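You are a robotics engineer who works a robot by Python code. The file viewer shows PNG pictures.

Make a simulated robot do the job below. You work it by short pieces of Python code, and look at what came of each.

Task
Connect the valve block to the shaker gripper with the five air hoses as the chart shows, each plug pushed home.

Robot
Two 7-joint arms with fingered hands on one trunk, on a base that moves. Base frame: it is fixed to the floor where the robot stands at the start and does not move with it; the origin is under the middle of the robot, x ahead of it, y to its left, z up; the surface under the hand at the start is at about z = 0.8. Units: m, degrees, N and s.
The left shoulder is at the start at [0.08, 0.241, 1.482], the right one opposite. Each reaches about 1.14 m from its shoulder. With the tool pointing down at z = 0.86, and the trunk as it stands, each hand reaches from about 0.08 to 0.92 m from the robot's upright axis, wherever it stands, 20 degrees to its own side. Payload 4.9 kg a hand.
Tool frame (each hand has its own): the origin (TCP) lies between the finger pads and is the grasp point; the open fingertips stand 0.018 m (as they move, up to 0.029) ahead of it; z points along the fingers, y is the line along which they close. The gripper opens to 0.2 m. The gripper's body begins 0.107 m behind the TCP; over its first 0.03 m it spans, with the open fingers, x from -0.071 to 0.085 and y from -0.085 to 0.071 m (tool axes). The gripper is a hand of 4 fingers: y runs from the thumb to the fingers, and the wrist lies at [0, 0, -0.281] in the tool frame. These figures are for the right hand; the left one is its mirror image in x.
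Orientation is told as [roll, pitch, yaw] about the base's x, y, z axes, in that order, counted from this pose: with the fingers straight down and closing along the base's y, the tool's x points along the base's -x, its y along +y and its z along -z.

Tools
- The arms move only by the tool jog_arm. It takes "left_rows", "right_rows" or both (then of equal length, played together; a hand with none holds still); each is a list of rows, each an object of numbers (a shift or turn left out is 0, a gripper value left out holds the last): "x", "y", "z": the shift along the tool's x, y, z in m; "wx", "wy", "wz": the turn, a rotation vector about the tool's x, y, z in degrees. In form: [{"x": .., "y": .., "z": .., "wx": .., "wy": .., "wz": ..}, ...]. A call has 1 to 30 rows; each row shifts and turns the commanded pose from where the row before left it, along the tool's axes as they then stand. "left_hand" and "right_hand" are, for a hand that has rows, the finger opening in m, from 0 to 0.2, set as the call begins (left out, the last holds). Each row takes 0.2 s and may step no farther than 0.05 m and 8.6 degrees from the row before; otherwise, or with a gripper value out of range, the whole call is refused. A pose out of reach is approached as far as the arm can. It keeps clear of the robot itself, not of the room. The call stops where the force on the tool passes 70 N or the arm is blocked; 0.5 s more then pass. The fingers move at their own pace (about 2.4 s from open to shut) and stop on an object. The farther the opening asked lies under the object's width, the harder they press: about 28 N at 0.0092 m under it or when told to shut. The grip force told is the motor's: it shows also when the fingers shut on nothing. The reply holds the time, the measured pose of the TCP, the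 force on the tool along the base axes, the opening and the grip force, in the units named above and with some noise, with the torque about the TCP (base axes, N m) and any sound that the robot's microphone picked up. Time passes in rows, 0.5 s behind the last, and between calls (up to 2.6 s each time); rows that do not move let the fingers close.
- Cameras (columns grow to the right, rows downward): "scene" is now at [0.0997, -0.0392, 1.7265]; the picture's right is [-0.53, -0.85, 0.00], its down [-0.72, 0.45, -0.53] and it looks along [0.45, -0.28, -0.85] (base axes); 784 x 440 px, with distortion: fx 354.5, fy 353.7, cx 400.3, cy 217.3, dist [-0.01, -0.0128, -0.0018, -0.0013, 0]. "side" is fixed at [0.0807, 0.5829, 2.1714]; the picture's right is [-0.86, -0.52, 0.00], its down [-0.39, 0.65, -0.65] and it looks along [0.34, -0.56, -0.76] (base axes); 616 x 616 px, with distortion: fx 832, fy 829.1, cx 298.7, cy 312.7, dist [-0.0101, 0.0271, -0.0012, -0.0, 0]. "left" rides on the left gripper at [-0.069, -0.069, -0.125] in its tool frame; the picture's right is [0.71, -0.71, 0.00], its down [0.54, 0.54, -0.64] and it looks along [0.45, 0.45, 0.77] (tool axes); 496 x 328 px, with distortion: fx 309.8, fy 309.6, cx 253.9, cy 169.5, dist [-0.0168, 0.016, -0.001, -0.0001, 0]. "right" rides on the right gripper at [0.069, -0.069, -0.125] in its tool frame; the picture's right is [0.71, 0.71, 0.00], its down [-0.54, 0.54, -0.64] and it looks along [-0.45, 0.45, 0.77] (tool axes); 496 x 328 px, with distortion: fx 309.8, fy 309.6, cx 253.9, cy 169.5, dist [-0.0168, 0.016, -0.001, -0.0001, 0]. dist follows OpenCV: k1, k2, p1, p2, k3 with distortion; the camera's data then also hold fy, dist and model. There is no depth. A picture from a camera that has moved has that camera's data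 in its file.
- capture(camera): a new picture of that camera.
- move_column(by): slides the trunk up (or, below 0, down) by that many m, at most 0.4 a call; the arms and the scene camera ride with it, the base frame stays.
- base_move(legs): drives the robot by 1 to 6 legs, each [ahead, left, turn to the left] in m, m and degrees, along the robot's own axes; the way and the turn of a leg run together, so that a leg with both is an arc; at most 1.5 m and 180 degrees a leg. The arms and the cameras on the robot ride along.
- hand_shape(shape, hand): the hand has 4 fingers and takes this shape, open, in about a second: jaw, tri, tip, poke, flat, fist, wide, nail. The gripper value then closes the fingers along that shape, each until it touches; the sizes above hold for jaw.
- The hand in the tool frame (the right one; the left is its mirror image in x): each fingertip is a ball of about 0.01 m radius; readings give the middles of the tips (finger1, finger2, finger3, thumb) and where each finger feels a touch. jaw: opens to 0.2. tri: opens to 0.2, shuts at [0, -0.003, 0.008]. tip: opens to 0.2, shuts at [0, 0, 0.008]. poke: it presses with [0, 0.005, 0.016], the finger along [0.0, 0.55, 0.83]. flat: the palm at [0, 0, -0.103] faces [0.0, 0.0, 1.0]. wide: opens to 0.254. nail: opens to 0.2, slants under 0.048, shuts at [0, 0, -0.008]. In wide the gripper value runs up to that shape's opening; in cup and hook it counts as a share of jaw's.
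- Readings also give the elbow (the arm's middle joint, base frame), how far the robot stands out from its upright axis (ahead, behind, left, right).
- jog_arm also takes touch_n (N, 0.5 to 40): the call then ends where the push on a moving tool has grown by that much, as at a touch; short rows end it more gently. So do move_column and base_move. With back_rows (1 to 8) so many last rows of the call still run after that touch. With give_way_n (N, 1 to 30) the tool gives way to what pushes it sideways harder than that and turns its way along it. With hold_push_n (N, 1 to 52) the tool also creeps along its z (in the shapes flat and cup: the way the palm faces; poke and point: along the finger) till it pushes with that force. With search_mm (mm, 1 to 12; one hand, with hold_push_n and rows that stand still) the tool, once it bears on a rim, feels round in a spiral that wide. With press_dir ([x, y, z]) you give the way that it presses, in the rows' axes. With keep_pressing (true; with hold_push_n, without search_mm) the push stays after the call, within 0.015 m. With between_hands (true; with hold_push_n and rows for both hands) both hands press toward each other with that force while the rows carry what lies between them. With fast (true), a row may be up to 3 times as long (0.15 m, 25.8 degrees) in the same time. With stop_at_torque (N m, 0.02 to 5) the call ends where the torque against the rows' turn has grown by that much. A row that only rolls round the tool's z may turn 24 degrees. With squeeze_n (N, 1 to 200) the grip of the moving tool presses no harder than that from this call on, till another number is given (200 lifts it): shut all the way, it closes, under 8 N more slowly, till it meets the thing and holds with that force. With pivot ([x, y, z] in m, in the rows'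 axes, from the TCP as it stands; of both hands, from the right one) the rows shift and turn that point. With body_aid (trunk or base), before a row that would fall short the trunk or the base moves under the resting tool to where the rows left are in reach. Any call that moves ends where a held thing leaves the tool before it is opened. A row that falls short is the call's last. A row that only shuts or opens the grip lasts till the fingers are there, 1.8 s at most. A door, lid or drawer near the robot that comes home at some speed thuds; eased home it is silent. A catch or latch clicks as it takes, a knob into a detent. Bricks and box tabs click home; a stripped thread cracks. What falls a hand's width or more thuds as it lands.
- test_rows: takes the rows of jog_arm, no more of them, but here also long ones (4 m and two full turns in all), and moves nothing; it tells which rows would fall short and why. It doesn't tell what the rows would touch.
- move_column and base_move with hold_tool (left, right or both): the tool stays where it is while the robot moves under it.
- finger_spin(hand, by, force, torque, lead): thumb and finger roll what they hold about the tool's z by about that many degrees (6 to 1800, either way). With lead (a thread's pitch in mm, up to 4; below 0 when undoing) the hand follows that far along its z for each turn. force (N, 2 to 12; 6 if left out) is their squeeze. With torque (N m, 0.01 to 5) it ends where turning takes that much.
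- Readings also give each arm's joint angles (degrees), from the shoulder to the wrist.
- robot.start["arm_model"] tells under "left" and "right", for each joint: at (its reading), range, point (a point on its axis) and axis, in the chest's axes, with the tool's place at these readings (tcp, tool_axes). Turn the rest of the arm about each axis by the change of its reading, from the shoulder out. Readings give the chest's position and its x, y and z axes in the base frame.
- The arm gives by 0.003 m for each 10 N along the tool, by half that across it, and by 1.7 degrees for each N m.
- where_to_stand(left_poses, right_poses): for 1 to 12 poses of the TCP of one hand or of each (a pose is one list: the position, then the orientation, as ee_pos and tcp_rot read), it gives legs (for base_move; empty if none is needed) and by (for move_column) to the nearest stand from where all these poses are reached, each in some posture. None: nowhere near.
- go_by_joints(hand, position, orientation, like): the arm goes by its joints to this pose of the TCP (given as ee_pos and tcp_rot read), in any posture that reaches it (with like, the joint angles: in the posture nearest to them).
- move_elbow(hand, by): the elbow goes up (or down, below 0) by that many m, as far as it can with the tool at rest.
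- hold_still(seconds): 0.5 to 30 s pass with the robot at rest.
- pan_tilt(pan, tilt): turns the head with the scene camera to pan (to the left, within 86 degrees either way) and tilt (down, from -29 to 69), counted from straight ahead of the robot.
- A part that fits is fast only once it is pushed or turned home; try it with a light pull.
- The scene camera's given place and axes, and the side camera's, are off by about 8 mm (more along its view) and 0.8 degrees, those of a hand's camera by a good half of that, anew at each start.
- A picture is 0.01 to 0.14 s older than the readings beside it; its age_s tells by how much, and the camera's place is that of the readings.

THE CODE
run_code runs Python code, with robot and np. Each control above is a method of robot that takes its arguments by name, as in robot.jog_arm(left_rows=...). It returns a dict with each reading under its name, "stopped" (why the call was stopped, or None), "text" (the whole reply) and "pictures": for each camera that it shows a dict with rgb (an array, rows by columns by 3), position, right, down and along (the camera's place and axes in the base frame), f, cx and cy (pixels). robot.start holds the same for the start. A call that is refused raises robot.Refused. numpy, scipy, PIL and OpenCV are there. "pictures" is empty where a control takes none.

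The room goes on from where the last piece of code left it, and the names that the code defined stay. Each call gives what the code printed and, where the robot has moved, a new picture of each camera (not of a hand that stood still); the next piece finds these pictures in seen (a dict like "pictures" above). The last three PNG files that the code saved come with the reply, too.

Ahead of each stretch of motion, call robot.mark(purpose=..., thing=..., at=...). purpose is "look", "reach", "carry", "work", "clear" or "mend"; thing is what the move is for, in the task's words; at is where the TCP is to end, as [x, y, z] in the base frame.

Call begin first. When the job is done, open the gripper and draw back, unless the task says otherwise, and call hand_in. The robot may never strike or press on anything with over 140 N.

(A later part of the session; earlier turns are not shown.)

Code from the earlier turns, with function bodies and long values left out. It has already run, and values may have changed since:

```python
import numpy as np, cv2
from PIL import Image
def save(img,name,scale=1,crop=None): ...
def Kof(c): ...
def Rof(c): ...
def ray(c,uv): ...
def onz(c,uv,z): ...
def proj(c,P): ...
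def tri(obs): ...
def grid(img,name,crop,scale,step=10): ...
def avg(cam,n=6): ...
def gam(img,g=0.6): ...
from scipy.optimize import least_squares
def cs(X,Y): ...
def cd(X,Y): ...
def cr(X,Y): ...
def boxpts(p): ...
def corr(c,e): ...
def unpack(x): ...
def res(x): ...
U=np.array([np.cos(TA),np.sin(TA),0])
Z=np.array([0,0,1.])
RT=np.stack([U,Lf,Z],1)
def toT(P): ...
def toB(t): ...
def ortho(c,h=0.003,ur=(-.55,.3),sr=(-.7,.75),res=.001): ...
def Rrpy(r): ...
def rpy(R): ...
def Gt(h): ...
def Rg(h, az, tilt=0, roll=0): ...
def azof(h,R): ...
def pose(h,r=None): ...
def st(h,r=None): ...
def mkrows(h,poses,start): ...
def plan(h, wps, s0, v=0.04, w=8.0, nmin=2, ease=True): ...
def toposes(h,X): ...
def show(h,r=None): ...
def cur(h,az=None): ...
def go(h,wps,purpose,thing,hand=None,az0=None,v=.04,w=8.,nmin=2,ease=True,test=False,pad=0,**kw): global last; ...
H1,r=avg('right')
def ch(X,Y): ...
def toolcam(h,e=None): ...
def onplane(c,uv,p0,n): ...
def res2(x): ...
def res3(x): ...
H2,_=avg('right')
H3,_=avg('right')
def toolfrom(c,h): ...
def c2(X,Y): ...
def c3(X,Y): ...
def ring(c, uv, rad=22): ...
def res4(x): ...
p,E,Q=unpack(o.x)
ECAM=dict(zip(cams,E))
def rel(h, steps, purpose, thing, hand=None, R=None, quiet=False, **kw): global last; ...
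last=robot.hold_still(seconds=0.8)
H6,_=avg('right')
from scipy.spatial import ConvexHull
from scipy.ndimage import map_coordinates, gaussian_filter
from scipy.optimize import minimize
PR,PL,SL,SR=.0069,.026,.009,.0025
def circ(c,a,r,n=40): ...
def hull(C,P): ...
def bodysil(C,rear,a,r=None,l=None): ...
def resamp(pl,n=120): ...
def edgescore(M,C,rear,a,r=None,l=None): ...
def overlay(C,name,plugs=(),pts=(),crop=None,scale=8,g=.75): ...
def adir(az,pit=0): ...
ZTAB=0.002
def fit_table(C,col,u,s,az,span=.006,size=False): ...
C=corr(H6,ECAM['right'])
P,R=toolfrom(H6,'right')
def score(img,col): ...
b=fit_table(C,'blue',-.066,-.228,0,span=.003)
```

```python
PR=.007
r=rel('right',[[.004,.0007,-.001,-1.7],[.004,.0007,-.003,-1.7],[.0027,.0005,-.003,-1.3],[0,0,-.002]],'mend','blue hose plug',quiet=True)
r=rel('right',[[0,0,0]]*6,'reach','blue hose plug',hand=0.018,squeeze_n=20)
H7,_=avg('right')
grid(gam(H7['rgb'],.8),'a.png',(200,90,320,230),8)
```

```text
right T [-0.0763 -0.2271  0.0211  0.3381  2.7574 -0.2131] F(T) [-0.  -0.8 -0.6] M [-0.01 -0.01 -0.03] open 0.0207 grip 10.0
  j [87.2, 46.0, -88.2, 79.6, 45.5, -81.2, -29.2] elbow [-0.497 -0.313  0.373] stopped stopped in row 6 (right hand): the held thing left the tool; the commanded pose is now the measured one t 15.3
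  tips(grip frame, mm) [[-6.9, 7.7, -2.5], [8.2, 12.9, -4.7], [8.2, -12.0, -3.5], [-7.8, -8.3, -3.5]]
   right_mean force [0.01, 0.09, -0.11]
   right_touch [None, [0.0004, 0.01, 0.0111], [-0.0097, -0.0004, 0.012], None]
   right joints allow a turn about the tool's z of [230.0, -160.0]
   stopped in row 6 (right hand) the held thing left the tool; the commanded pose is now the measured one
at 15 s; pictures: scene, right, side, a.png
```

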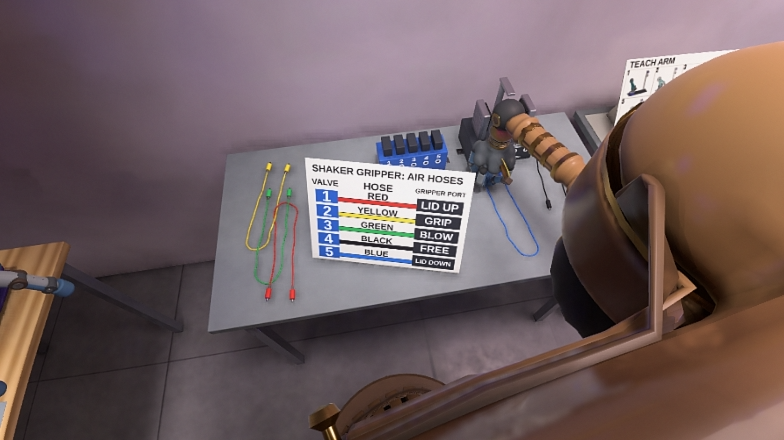

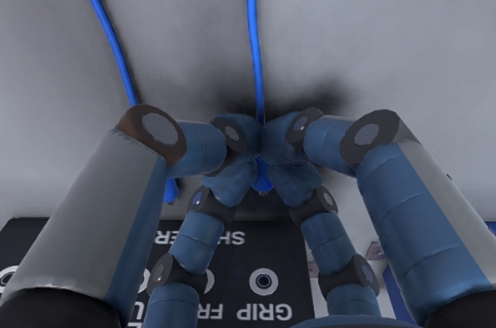

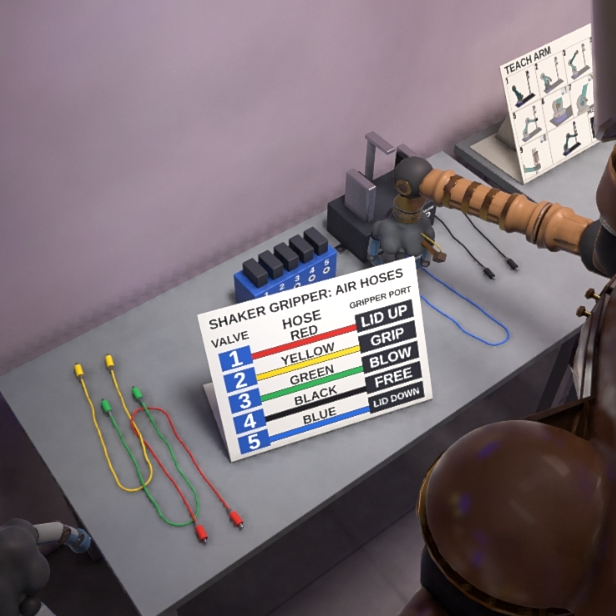

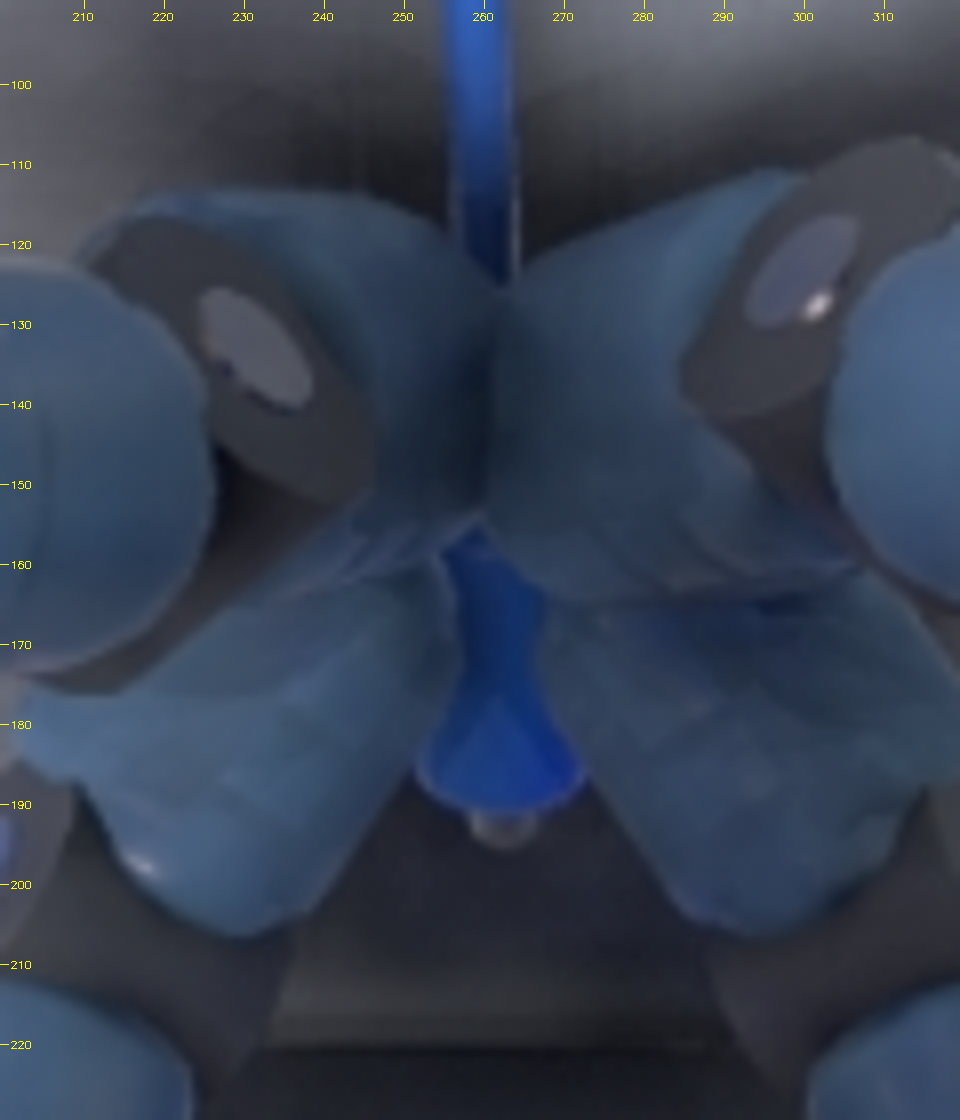

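```python
robot.mark(purpose='reach',thing='hose plug (pinch shape for the left hand)',at=last['left_ee_pos'])
last=robot.hand_shape(shape='tip',hand='left');print(last['text'])
s2,_=avg('side',2);l2,_=avg('left',2);c2_,_=avg('scene',2)
grid(gam(s2['rgb']),'a.png',(0,440,180,616),5)
grid(gam(l2['rgb']),'b.png',(0,0,496,328),2,50)
```

```text
time_s: 16.2
left_ee_pos: [0.5481, 0.4399, 1.2003]
left_tcp_rot: [0.0, 0.0, -0.1]
left_force: [0.3, -0.5, 0.3]
left_moment: [-0.01, 0.0, -0.02]
left_opening: 0.2
left_gripper_force: 0.1
left_shape: tip
left_fingertips: [[-0.1432, -0.0001, -0.0113], [0.0001, 0.1096, 0.0075], [0.1427, -0.0001, -0.0111], [0.0003, -0.1096, 0.0081]]
left_joint angles: [79.5, 86.0, -87.5, 119.6, 87.7, -94.1, 130.0]
left_elbow: [0.1997, 0.671, 1.4542]
right_ee_pos: [0.5556, -0.6389, 0.8211]
right_tcp_rot: [1.8, -2.1, -66.7]
right_force: [0.1, -0.3, -0.4]
right_moment: [0.01, 0.0, -0.02]
right_opening: 0.0207
right_gripper_force: 9.4
right_shape: jaw
right_fingertips: [[0.0103, 0.0006, 0.0025], [0.0033, 0.0149, 0.0047], [-0.0143, -0.0027, 0.0035], [-0.0004, -0.0114, 0.0035]]
right_touch: [-, [0.0012, 0.0101, 0.0108], [-0.0106, -0.0003, 0.0117], -]
right_joint angles: [87.2, 46.0, -88.2, 79.6, 45.5, -81.2, -29.2]
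right_elbow: [0.1339, -0.561, 1.1734]
trunk travel left (down, up): [-0.501, 0.339]
robot x, y, heading: [-0.0007, 0.0011, -0.1]
stands out: [0.705, 0.3, 0.753, 0.71]
chest position: [0.0043, 0.0008, 1.484]
chest axes: [[1.0, 0.0, -0.0031], [0.0, 1.0, 0.0001], [0.0031, -0.0001, 1.0]]
head pan, tilt: [-31.9, 57.7]
at 16 s; pictures: scene, side, a.png, b.png
```

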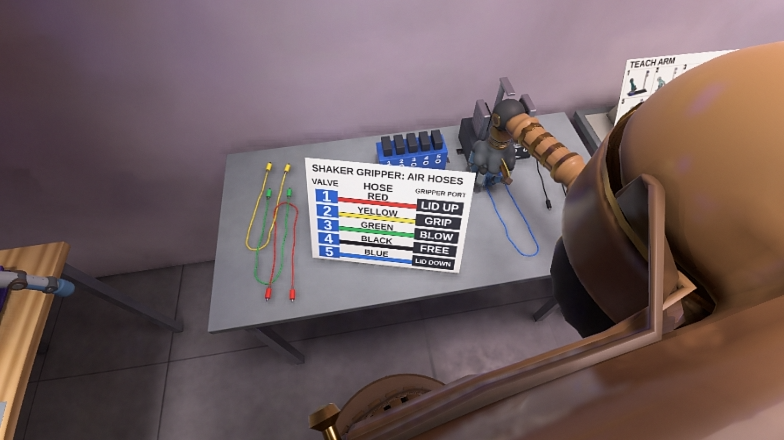

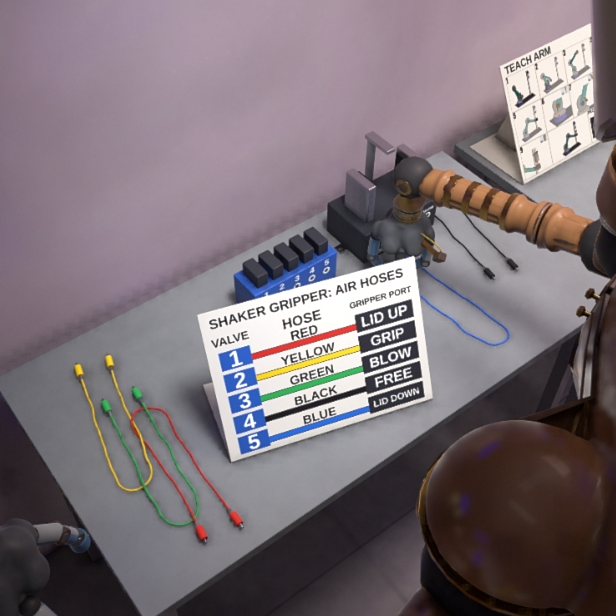

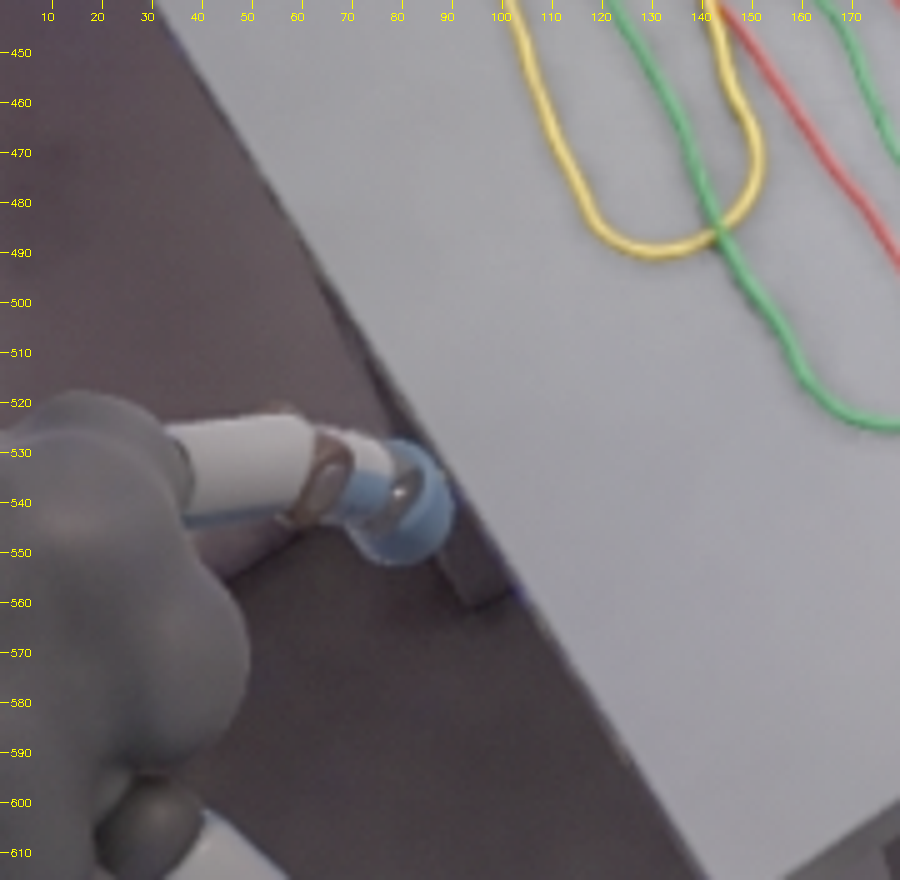

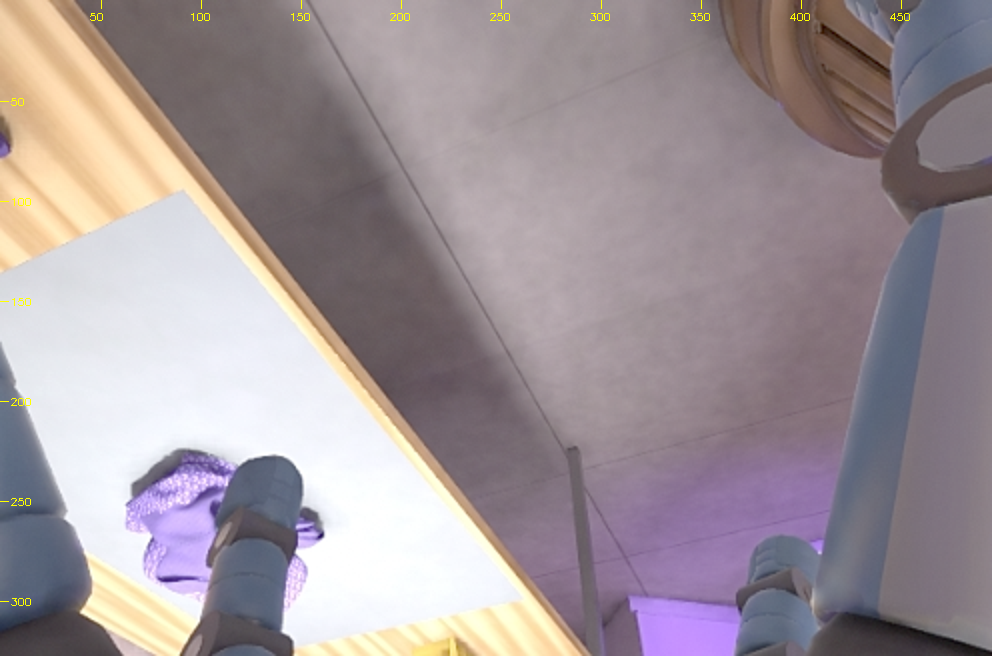

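```python
r=rel('right',[[0,0,0]]*3,'reach','blue hose plug',hand=0.018,squeeze_n=5)
H8,_=avg('right')
grid(gam(H8['rgb'],.8),'a.png',(170,90,350,300),5.5)
```

```text
right T [-0.0763 -0.2271  0.0211  0.3381  2.7574 -0.2131] F(T) [-0.6  0.4 -0.9] M [-0.02  0.   -0.01] open 0.0228 grip 5.3
  j [87.2, 46.0, -88.2, 79.6, 45.5, -81.2, -29.2] elbow [-0.497 -0.313  0.373] stopped None t 17.3
  tips(grip frame, mm) [[-8.6, 9.3, -4.3], [10.3, 12.2, -4.8], [9.8, -12.4, -5.2], [-10.1, -10.7, -4.9]]
   right_mean force [-0.21, -0.05, -0.29]
   right_touch [None, [-0.004, 0.0123, 0.0128], [-0.0115, 0.0034, 0.0138], None]
   right joints allow a turn about the tool's z of [230.0, -160.0]
at 17 s; pictures: scene, side, a.png
```

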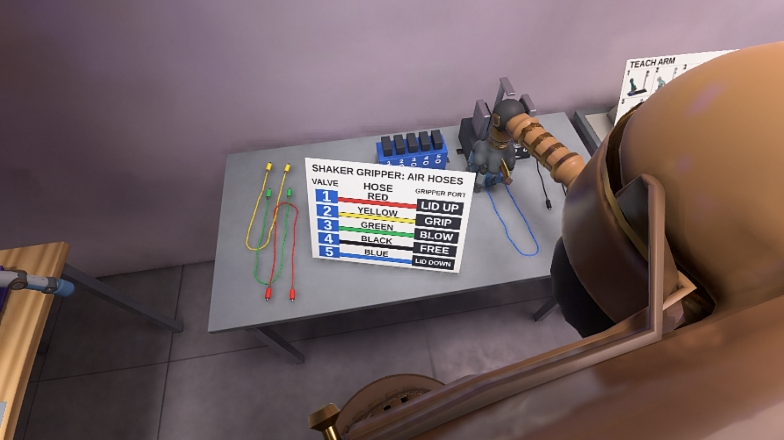

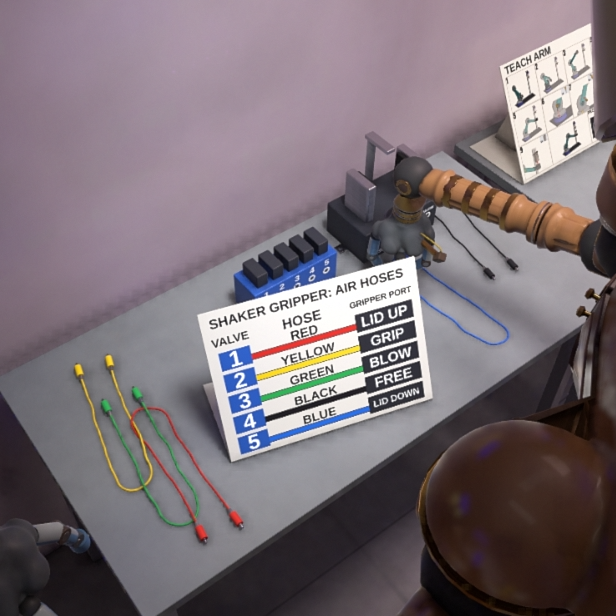

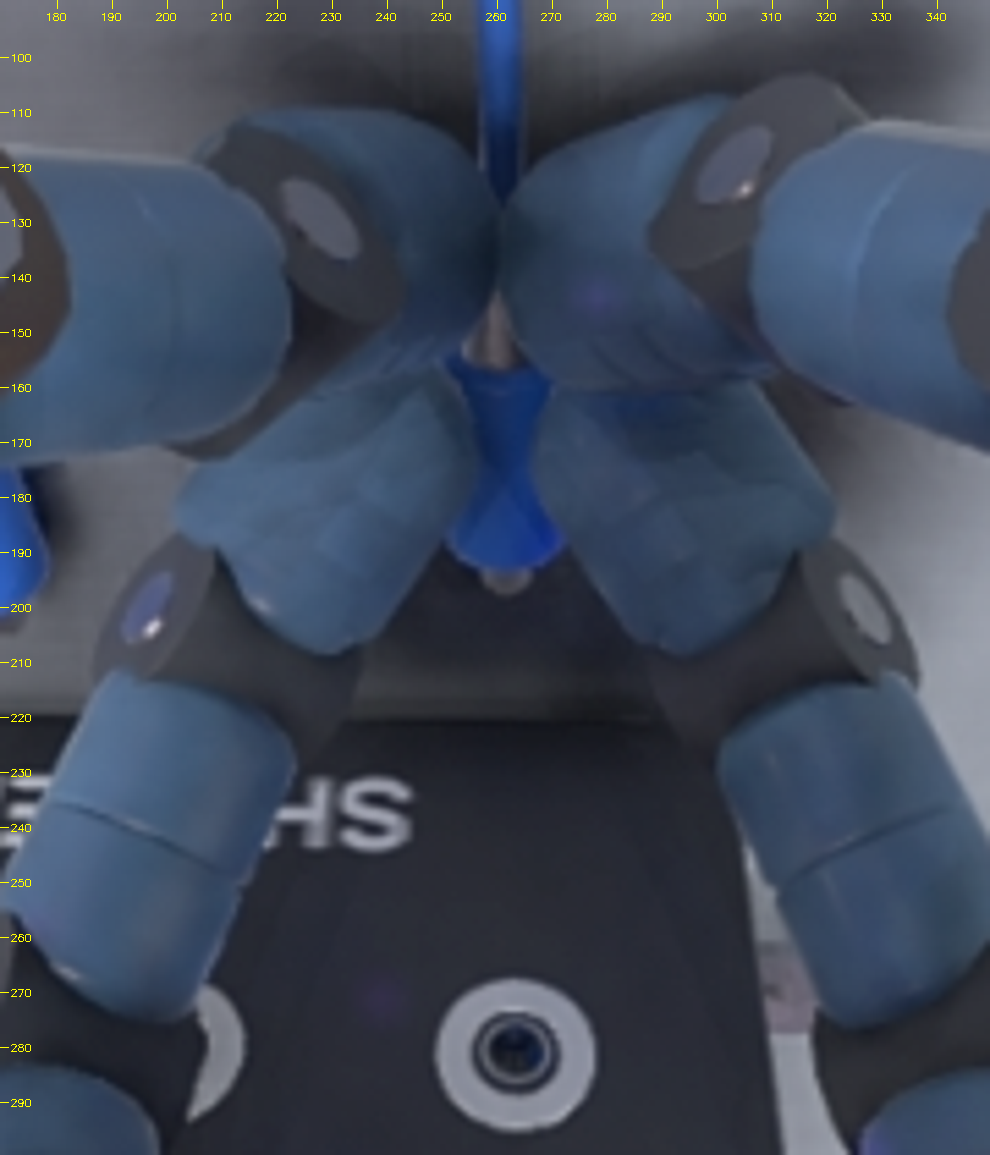

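```python
r=go('right',[[-.077,-.229,.04,0,5],[-.074,-.29,.058,0,14],[-.068,-.3458,.058,0,18]],'carry','blue hose plug',v=.02,w=5)
H9,_=avg('right')
grid(gam(H9['rgb'],.8),'a.png',(170,110,350,300),5.5)
```

```text
right T [-0.0692 -0.347   0.0588  0.1084 17.9592  0.1354] F(T) [-0.3 -0.8 -0.7] M [0.01 0.   0.  ] open 0.0228 grip 5.4
  j [102.1, 46.1, -87.9, 84.0, 45.0, -69.3, -40.8] elbow [-0.572 -0.346  0.374] stopped None t 19.7
  tips(grip frame, mm) [[-9.3, 9.3, -4.9], [11.2, 12.9, -5.1], [11.3, -13.3, -5.7], [-10.1, -10.7, -4.9]]
   right_touch [None, [-0.0038, 0.0126, 0.0149], [-0.0132, 0.004, 0.0126], None]
   right joints allow a turn about the tool's z of [240.0, -170.0]
at 20 s; pictures: scene, right, side, a.png
```

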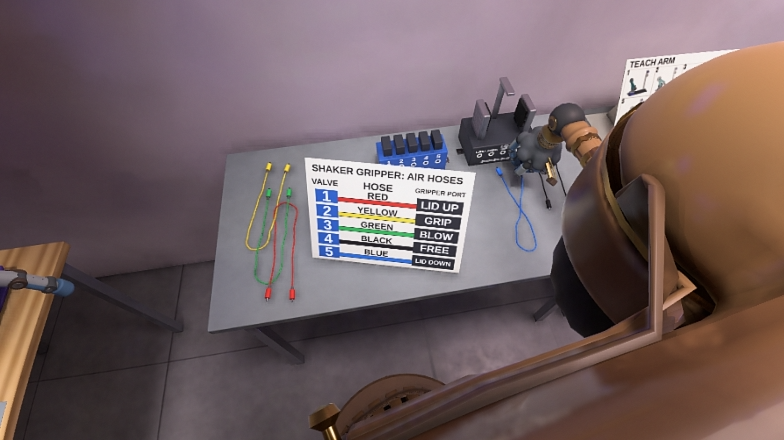

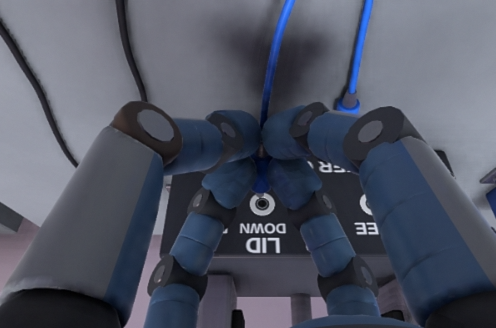

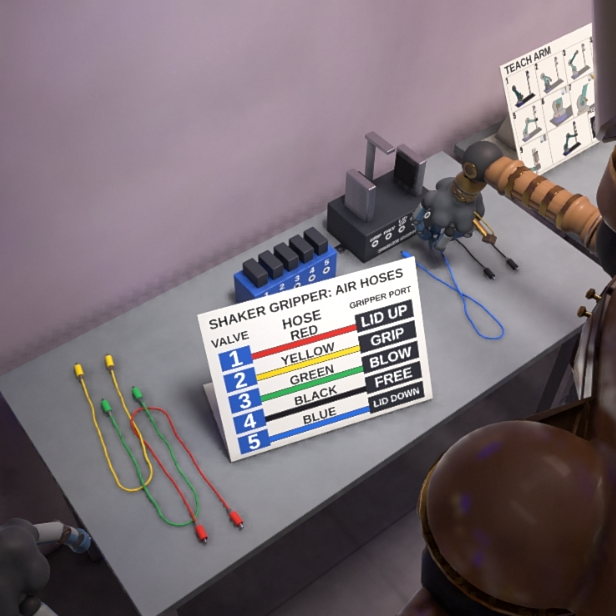

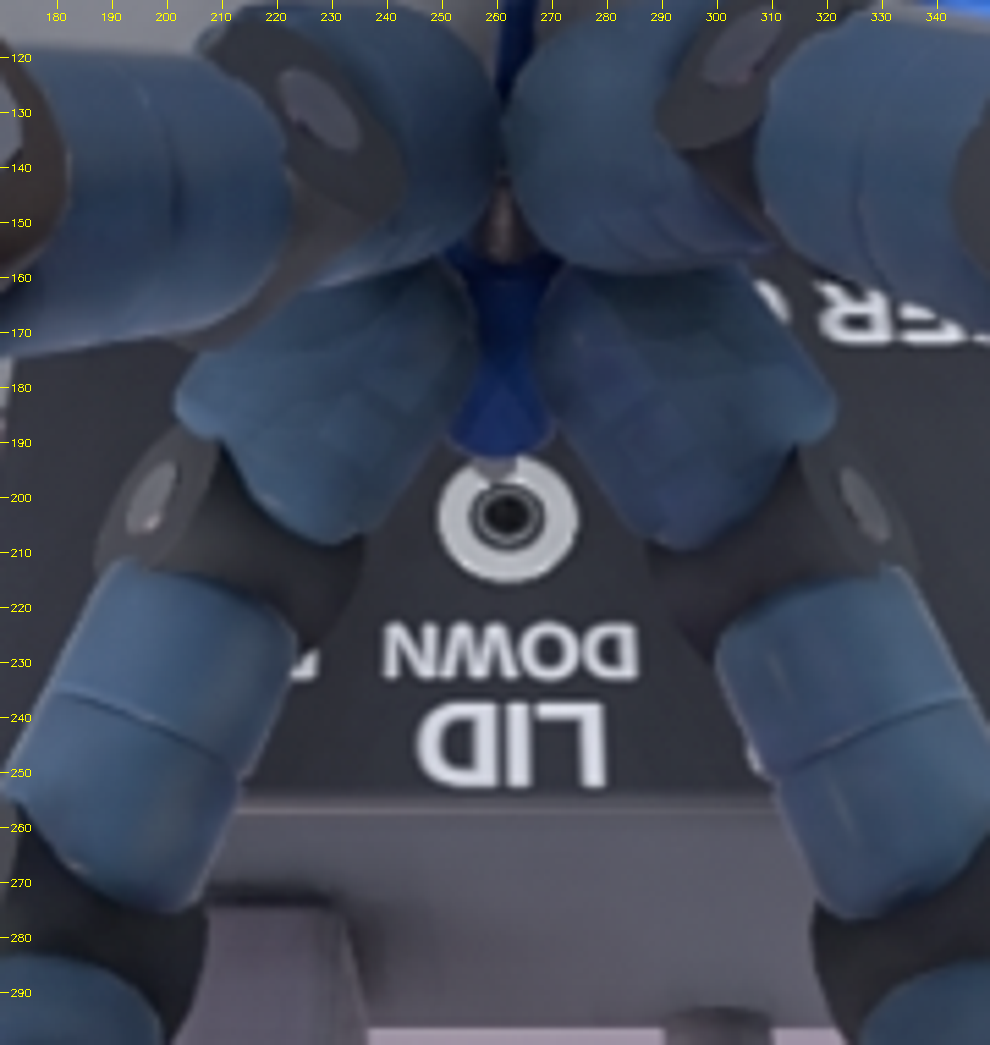

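```python
def gripcam(h):
    c=dict(toolcam(h,ECAM[h]));G=Gt(h)
    for k in ('position','right','down','along'): c[k]=c[k]@G
    return c
GC={'right':gripcam('right')}
def inhand(h,H,ytop_rear,ytop_front,xrear,xfront,zp=-.013,name='a.png'):
    c=dict(GC[h]);c['rgb']=H['rgb']
    def f(x):
        rear=x[:3]/1e3;a=adir(x[3],x[4]);up=np.cross(a,np.cross([0,0,1],a));up/=np.linalg.norm(up)
        r1=proj(c,rear+up*(PR-.0004))[0];f1=proj(c,rear+a*(PL-.0004)+up*(PR-.0004))[0]
        return [r1[1]-ytop_rear,f1[1]-ytop_front,r1[0]-xrear,f1[0]-xfront,((rear+a*.006)[2]-zp)*1e3]
    x=least_squares(f,[5,0,-13,0,0]).x;rear=x[:3]/1e3;a=adir(x[3],x[4])
    print('in hand: rear',x[:3].round(1),'yaw,pitch',x[3:].round(1),'tip',((rear+a*(PL+SL))*1e3).round(1))
    overlay(c,name,[(rear,a)]);return rear,a
inhand('right',H3,179,210,262,261.5,-.0135,'b.png')
inhand('right',H8,156.8,192.8,260.3,261.6,-.0135,'b.png')
rear,ax=inhand('right',H9,158.3,192.6,261.4,260,-.013)
C=corr(H9,ECAM['right']);g=ring(H9,(262,203.6),17);print(g,proj(C,Q['g4']),toT(onplane(C,g[0],Q['g4'],U)),toT(Q['g4']))
P,R=toolfrom(H9,'right');print(toT(P),azof('right',R),'tip',toT(P+R@Gt('right')@(rear+ax*(PL+SL))))
for n,uv in (('dipL',(206,205)),('dipR',(317,205))):
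    print(n,onplane(GC['right'],uv,[0,0,0],[1,1 if n=='dipL' else -1,0]))
print(toT(onplane(C,(262,256),Q['g4'],U)),toT(onz(C,(230,274),Q['gTFL'][2])),toT(onz(C,(300,293.5),Q['gTFL'][2])))
```

```text
in hand: rear [ 20.    0.5 -13.8] yaw,pitch [-0.   3.1] tip [ 54.9   0.5 -11.9]
in hand: rear [  4.   -0.6 -14.2] yaw,pitch [2.3 6.3] tip [ 38.7   0.7 -10.3]
in hand: rear [  3.9  -0.1 -13.3] yaw,pitch [-1.3  2.7] tip [ 38.9  -0.8 -11.6]
Traceback (most recent call last):
  File "code24", line 19, in <module>
    C=corr(H9,ECAM['right']);g=ring(H9,(262,203.6),17);print(g,proj(C,Q['g4']),toT(onplane(C,g[0],Q['g4'],U)),toT(Q['g4']))
                               ~~~~^^^^^^^^^^^^^^^^^^^
  File "code14", line 18, in ring
    (cx,cy),(a,b),an=cv2.fitEllipse(cn[0]);return np.array([(cx+.5)/6-.5+x0,(cy+.5)/6-.5+y0]),(a/6,b/6)
                                    ~~^^^
IndexError: list index out of range
at 20 s; pictures: b.png, a.png
```

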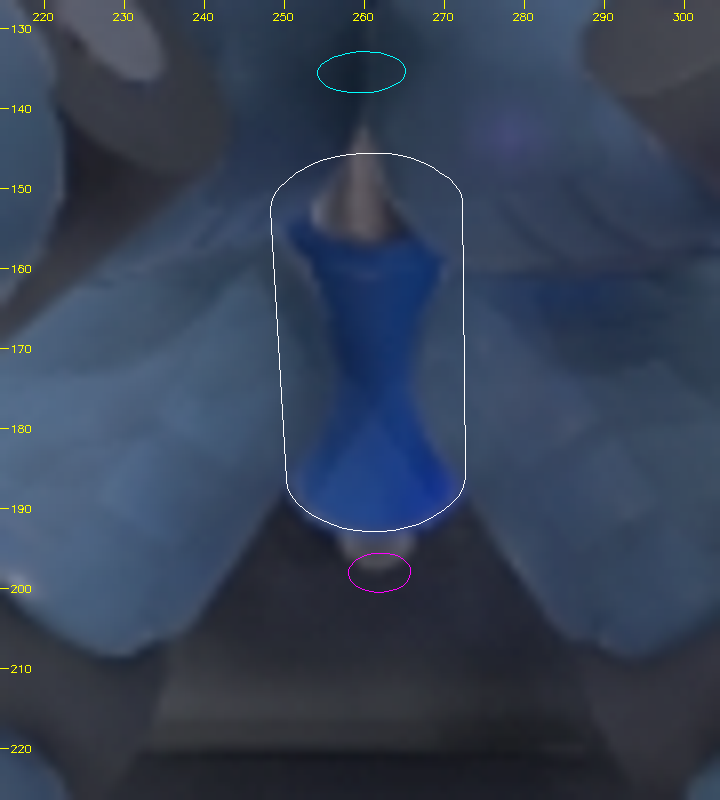

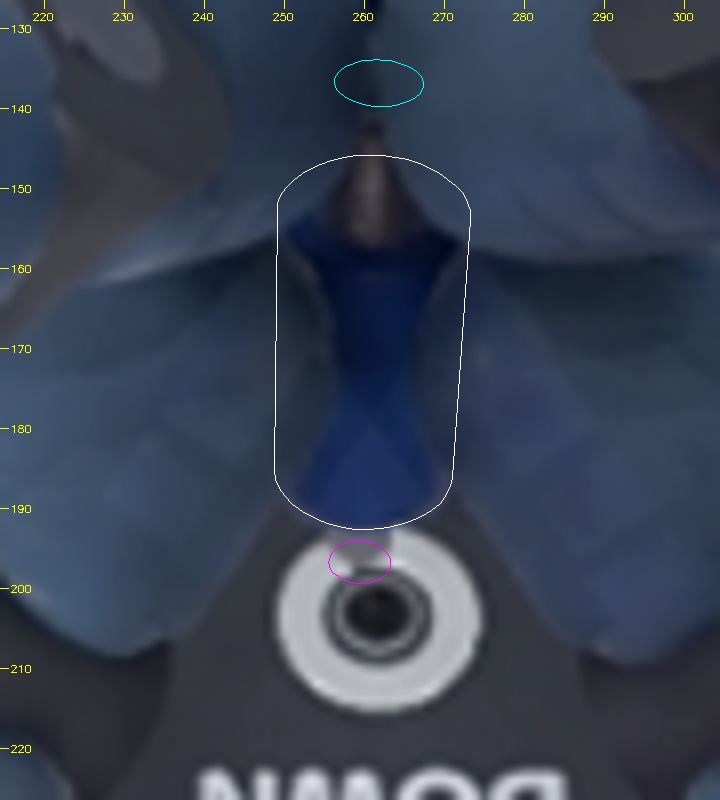

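```python
def inhand(h,H,ycol,yfront,xrear,xfront,zp=-.013,name='a.png'):
    c=dict(GC[h]);c['rgb']=H['rgb']
    def f(x):
        rear=x[:3]/1e3;a=adir(x[3],x[4]);up=np.cross(a,np.cross([0,0,1],a));up/=np.linalg.norm(up)
        r1=proj(c,rear+up*.0046)[0];f1=proj(c,rear+a*(PL-.0004)+up*(PR-.0004))[0]
        return [r1[1]-ycol,f1[1]-yfront,r1[0]-xrear,f1[0]-xfront,((rear+a*.006)[2]-zp)*1e3]
    x=least_squares(f,[5,0,-13,0,0]).x;rear=x[:3]/1e3;a=adir(x[3],x[4])
    print('in hand: rear',x[:3].round(1),'yaw,pitch',x[3:].round(1),'tip',((rear+a*(PL+SL))*1e3).round(1))
    if name: overlay(c,name,[(rear,a)])
    return rear,a
def ringfit(C,P0,nrm=None,rad=.0088,span=.004):
    # white ring on the face through P0: best centre by edge contrast
    nrm=U if nrm is None else nrm
    M=gaussian_filter(C['rgb'][...,0].astype(float),.4)/255;l=np.cross(Z,nrm);t=np.linspace(0,2*np.pi,72,endpoint=False);e=np.outer(np.cos(t),l)+np.outer(np.sin(t),Z)
    def f(x):
        c=P0+l*x[0]/1e3+Z*x[1]/1e3;g=lambda r_:(lambda q:map_coordinates(M,[q[:,1],q[:,0]],order=1,mode='nearest'))(proj(C,c+e*r_))
        return -np.mean(np.clip(g(x[2]/1e3-.0006)-g(x[2]/1e3+.0006),0,1))
    gr=np.arange(-span,span+1e-6,.001)*1e3;x=min([[a,b,rad*1e3] for a in gr for b in gr],key=f)
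    x=minimize(f,x,method='Nelder-Mead',options=dict(initial_simplex=np.r_[[x],np.array(x)+np.diag([.5,.5,.3])],xatol=.01,fatol=1e-6)).x
    c=P0+l*x[0]/1e3+Z*x[1]/1e3;print('ring',toT(c).round(4),'r',x[2].round(2),'px',proj(C,c)[0].round(1),'score',round(-f(x),3));return c
inhand('right',H3,177.8,210,262,261.5,-.0135,None)
inhand('right',H8,156.3,192.8,260.3,261.6,-.0135,None)
rear,ax=inhand('right',H9,157.2,192.6,261.4,260,-.013)
for H in (H1,H2,H3,H6,H8): ringfit(corr(H,ECAM['right']),Q['g1'])
C=corr(H9,ECAM['right']);g=ringfit(C,Q['g4'])
P,R=toolfrom(H9,'right');print(toT(P),azof('right',R),'tip',toT(P+R@Gt('right')@(rear+ax*(PL+SL-.0025))))
print(toT(onplane(C,(262,256),Q['g4'],U)),toT(onz(C,(230,274),Q['gTFL'][2])),toT(onz(C,(300,293.5),Q['gTFL'][2])))
```

```text
in hand: rear [ 20.4   0.5 -13.6] yaw,pitch [-0.1  1.3] tip [ 55.4   0.5 -12.8]
in hand: rear [  4.4  -0.6 -13.9] yaw,pitch [2.3 3.5] tip [ 39.4   0.7 -11.8]
in hand: rear [  4.3  -0.  -13.1] yaw,pitch [-1.3  0.9] tip [ 39.3  -0.8 -12.6]
ring [-0.0017 -0.2255  0.0506] r 9.25 px [248.2 217. ] score 0.241
ring [-0.0017 -0.2249  0.0501] r 9.29 px [252.9 267.6] score 0.378
ring [-0.0017 -0.2262  0.0529] r 9.16 px [254.1 291.2] score 0.411
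ring [-0.0017 -0.2251  0.0511] r 9.24 px [254.6 276.6] score 0.393
ring [-0.0017 -0.2254  0.0523] r 9.16 px [263.4 280.9] score 0.318
ring [-0.0018 -0.3457  0.0513] r 9.2 px [261.8 203.6] score 0.367
[-0.0683 -0.3471  0.058 ] [ 0.1274 17.9623  0.0917] tip [-0.0294 -0.3478  0.0573]
[-0.0018 -0.346   0.0898] [ 0.0444 -0.3704  0.0906] [ 0.1261 -0.3049  0.0906]
at 20 s; pictures: a.png
```

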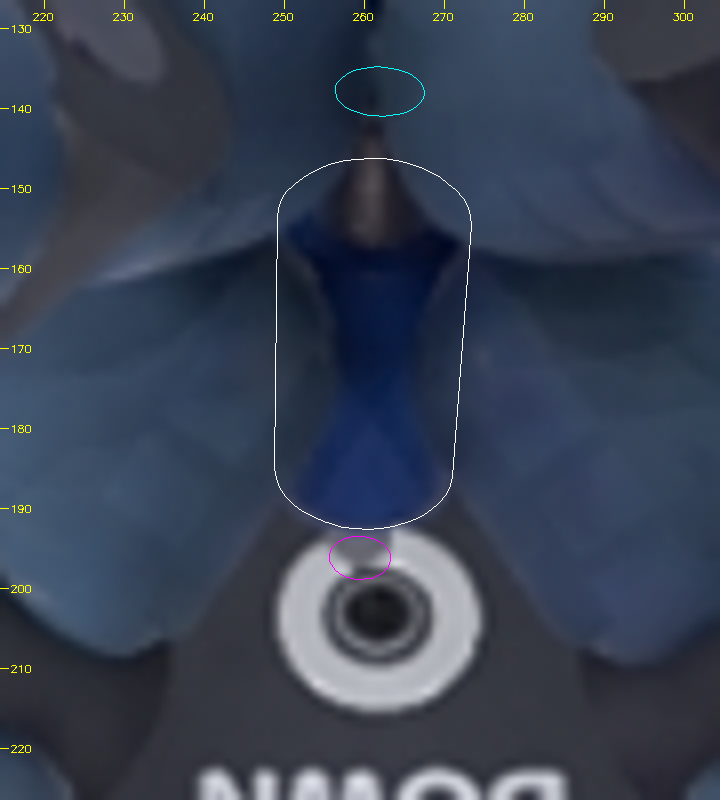

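```python
r=rel('right',[[.006,.001,-.003],[.007,.001,-.002],[.004,0,0]],'carry','blue hose plug')
H,_=avg('right');C=corr(H,ECAM['right']);g=ringfit(C,Q['g4'])
grid(gam(H['rgb'],.7),'a.png',(225,145,300,230),11)
P,R=toolfrom(H,'right');print(toT(P),'tip',toT(P+R@Gt('right')@np.array([.0385,-.0008,-.0148])))
```

```text
right T [-0.051  -0.3428  0.0532  0.0852 17.8195  0.1407] F(T) [-0.4 -0.5 -0.2] M [0.   0.   0.01] open 0.0228 grip 5.3
  j [98.8, 46.5, -86.4, 80.9, 45.3, -68.3, -40.7] elbow [-0.552 -0.346  0.377] stopped None t 21.1
  tips(grip frame, mm) [[-9.3, 9.3, -4.9], [11.2, 12.9, -5.1], [10.8, -11.7, -5.3], [-10.1, -10.7, -4.9]]
   right_touch [None, [-0.0038, 0.0128, 0.0155], [-0.0129, 0.0036, 0.013], None]
   right joints allow a turn about the tool's z of [240.0, -160.0]
ring [-0.0018 -0.3461  0.0502] r 9.07 px [257.9 198.3] score 0.153
[-0.052  -0.3444  0.053 ] tip [-0.0108 -0.3451  0.0507]
at 21 s; pictures: scene, right, side, a.png
```

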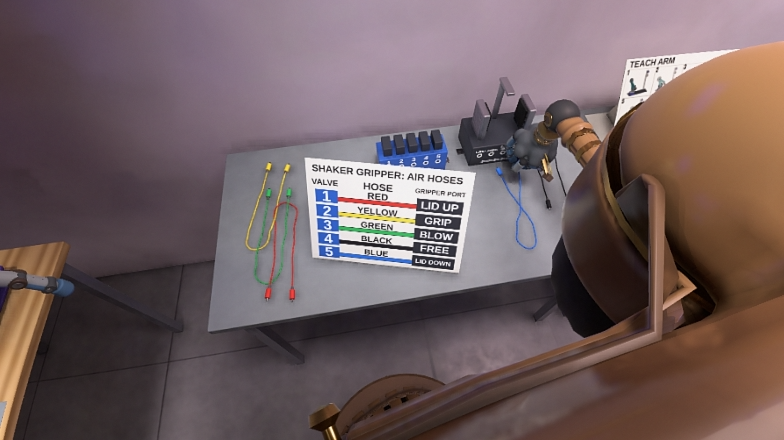

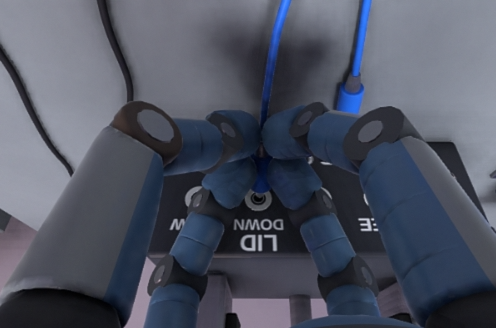

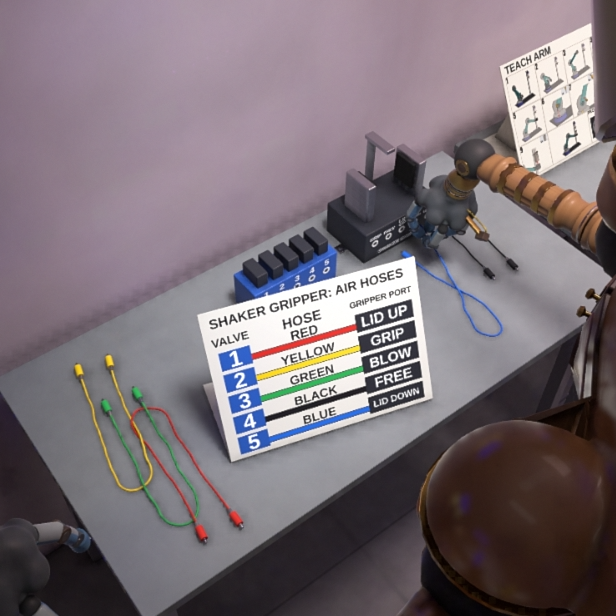

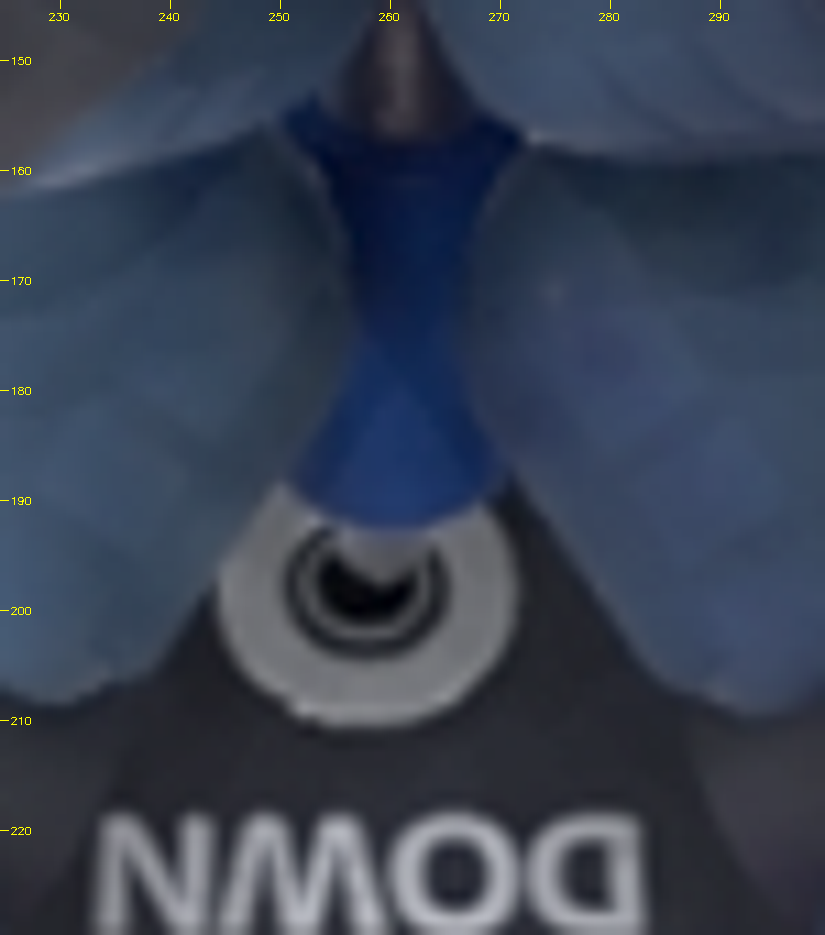

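```python
r=rel('right',[[.002,-.001,-.0004]]+[[.0015,0,0]]*7,'work','blue hose plug into LID DOWN',touch_n=2.5)
H,_=avg('right');C=corr(H,ECAM['right']);g=ringfit(C,Q['g4'])
grid(gam(H['rgb'],.7),'a.png',(225,145,300,230),11)
P,R=toolfrom(H,'right');print(toT(P),'tip',toT(P+R@Gt('right')@np.array([.0385,-.0008,-.0148])))
```

```text
right T [-0.0376 -0.3444  0.0515  0.0852 17.8195  0.1407] F(T) [-0.8  0.2  0.4] M [ 0.01  0.03 -0.02] open 0.0228 grip 4.7
  j [96.4, 47.0, -85.1, 78.1, 45.9, -67.5, -41.2] elbow [-0.538 -0.34   0.382] stopped None t 23.0
  tips(grip frame, mm) [[-9.3, 9.3, -4.9], [10.3, 13.3, -5.4], [9.8, -13.3, -5.4], [-10.1, -10.7, -4.9]]
   right_touch [None, [-0.0037, 0.0132, 0.0145], [-0.0121, 0.0037, 0.0146], None]
   right joints allow a turn about the tool's z of [240.0, -150.0]
ring [-0.0018 -0.3456  0.0505] r 8.66 px [260.4 192.6] score 0.035
[-0.0386 -0.3454  0.0507] tip [ 0.0026 -0.3461  0.0484]
at 23 s; pictures: scene, right, side, a.png
```

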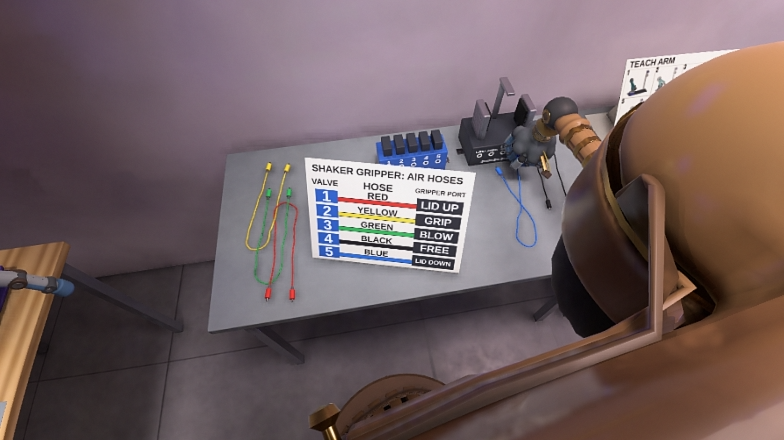

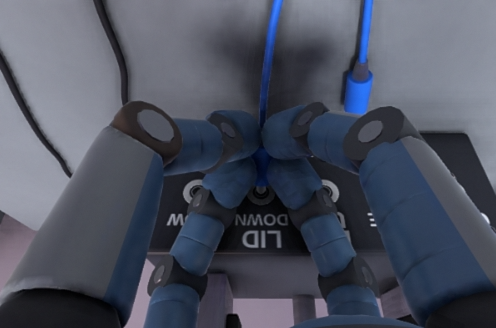

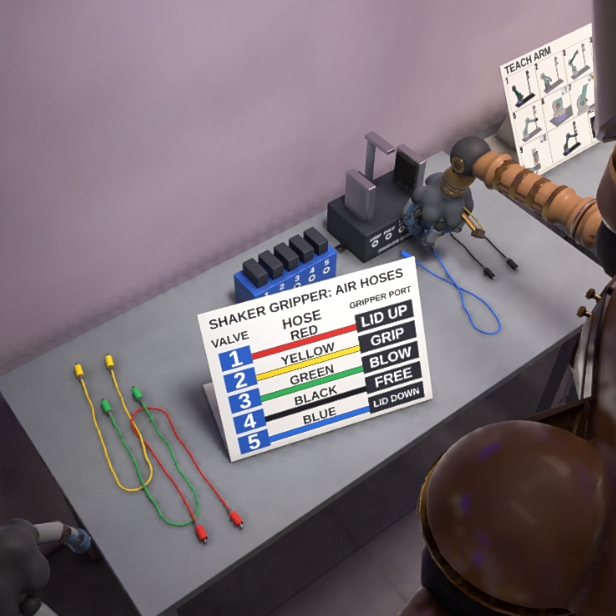

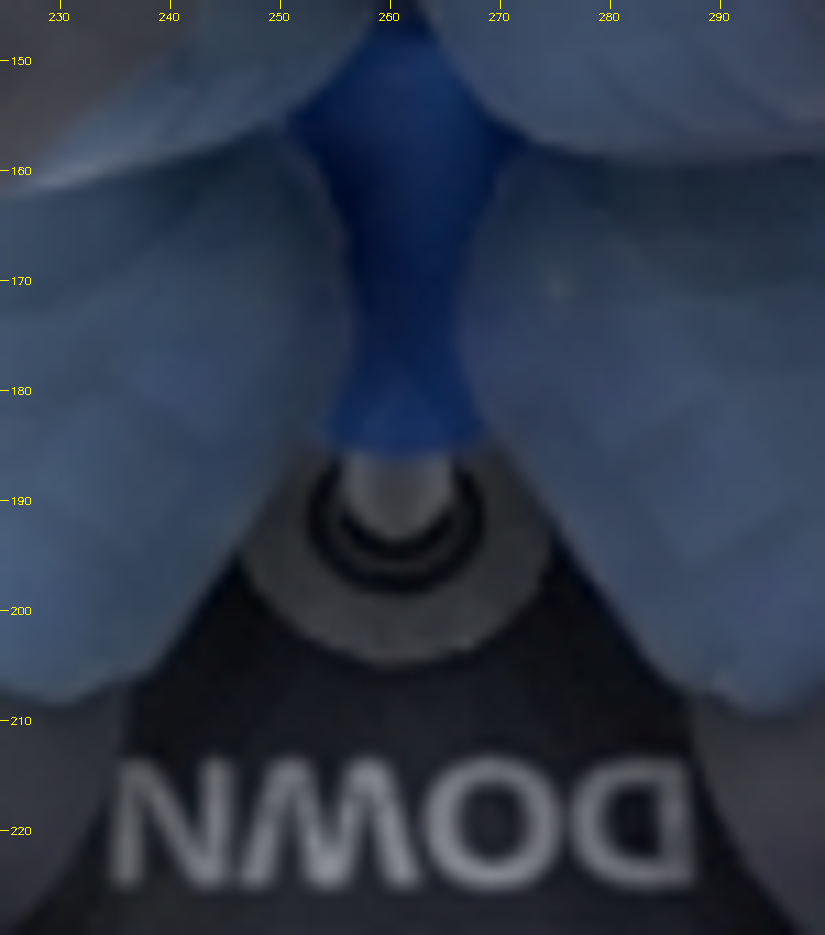

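```python
r=go('right',[[-.075,-.342,.047,0,14],[-.25,-.325,.036,0,5],[-.325,-.32,.0225,0,1]],'mend','blue hose plug',v=.03,w=5)
H,_=avg('right')
grid(gam(H['rgb'],.7),'a.png',(205,110,320,230),8)
```

```text
right T [-0.326  -0.3204  0.0222 -0.193   1.2021 -0.0708] F(T) [-0.1 -0.   0. ] M [0.01 0.   0.  ] open 0.0228 grip 5.0
  j [107.0, 81.4, -136.9, 107.1, 61.2, -48.7, -7.9] elbow [-0.6   -0.472  0.585] stopped None t 26.1
  tips(grip frame, mm) [[-9.3, 9.3, -4.9], [11.2, 12.4, -4.7], [10.5, -12.7, -5.7], [-10.1, -10.7, -4.9]]
   right_touch [None, [-0.0043, 0.013, 0.0135], [-0.0132, 0.0046, 0.0142], None]
   right joints allow a turn about the tool's z of [180.0, -170.0]
at 26 s; pictures: scene, right, side, a.png
```

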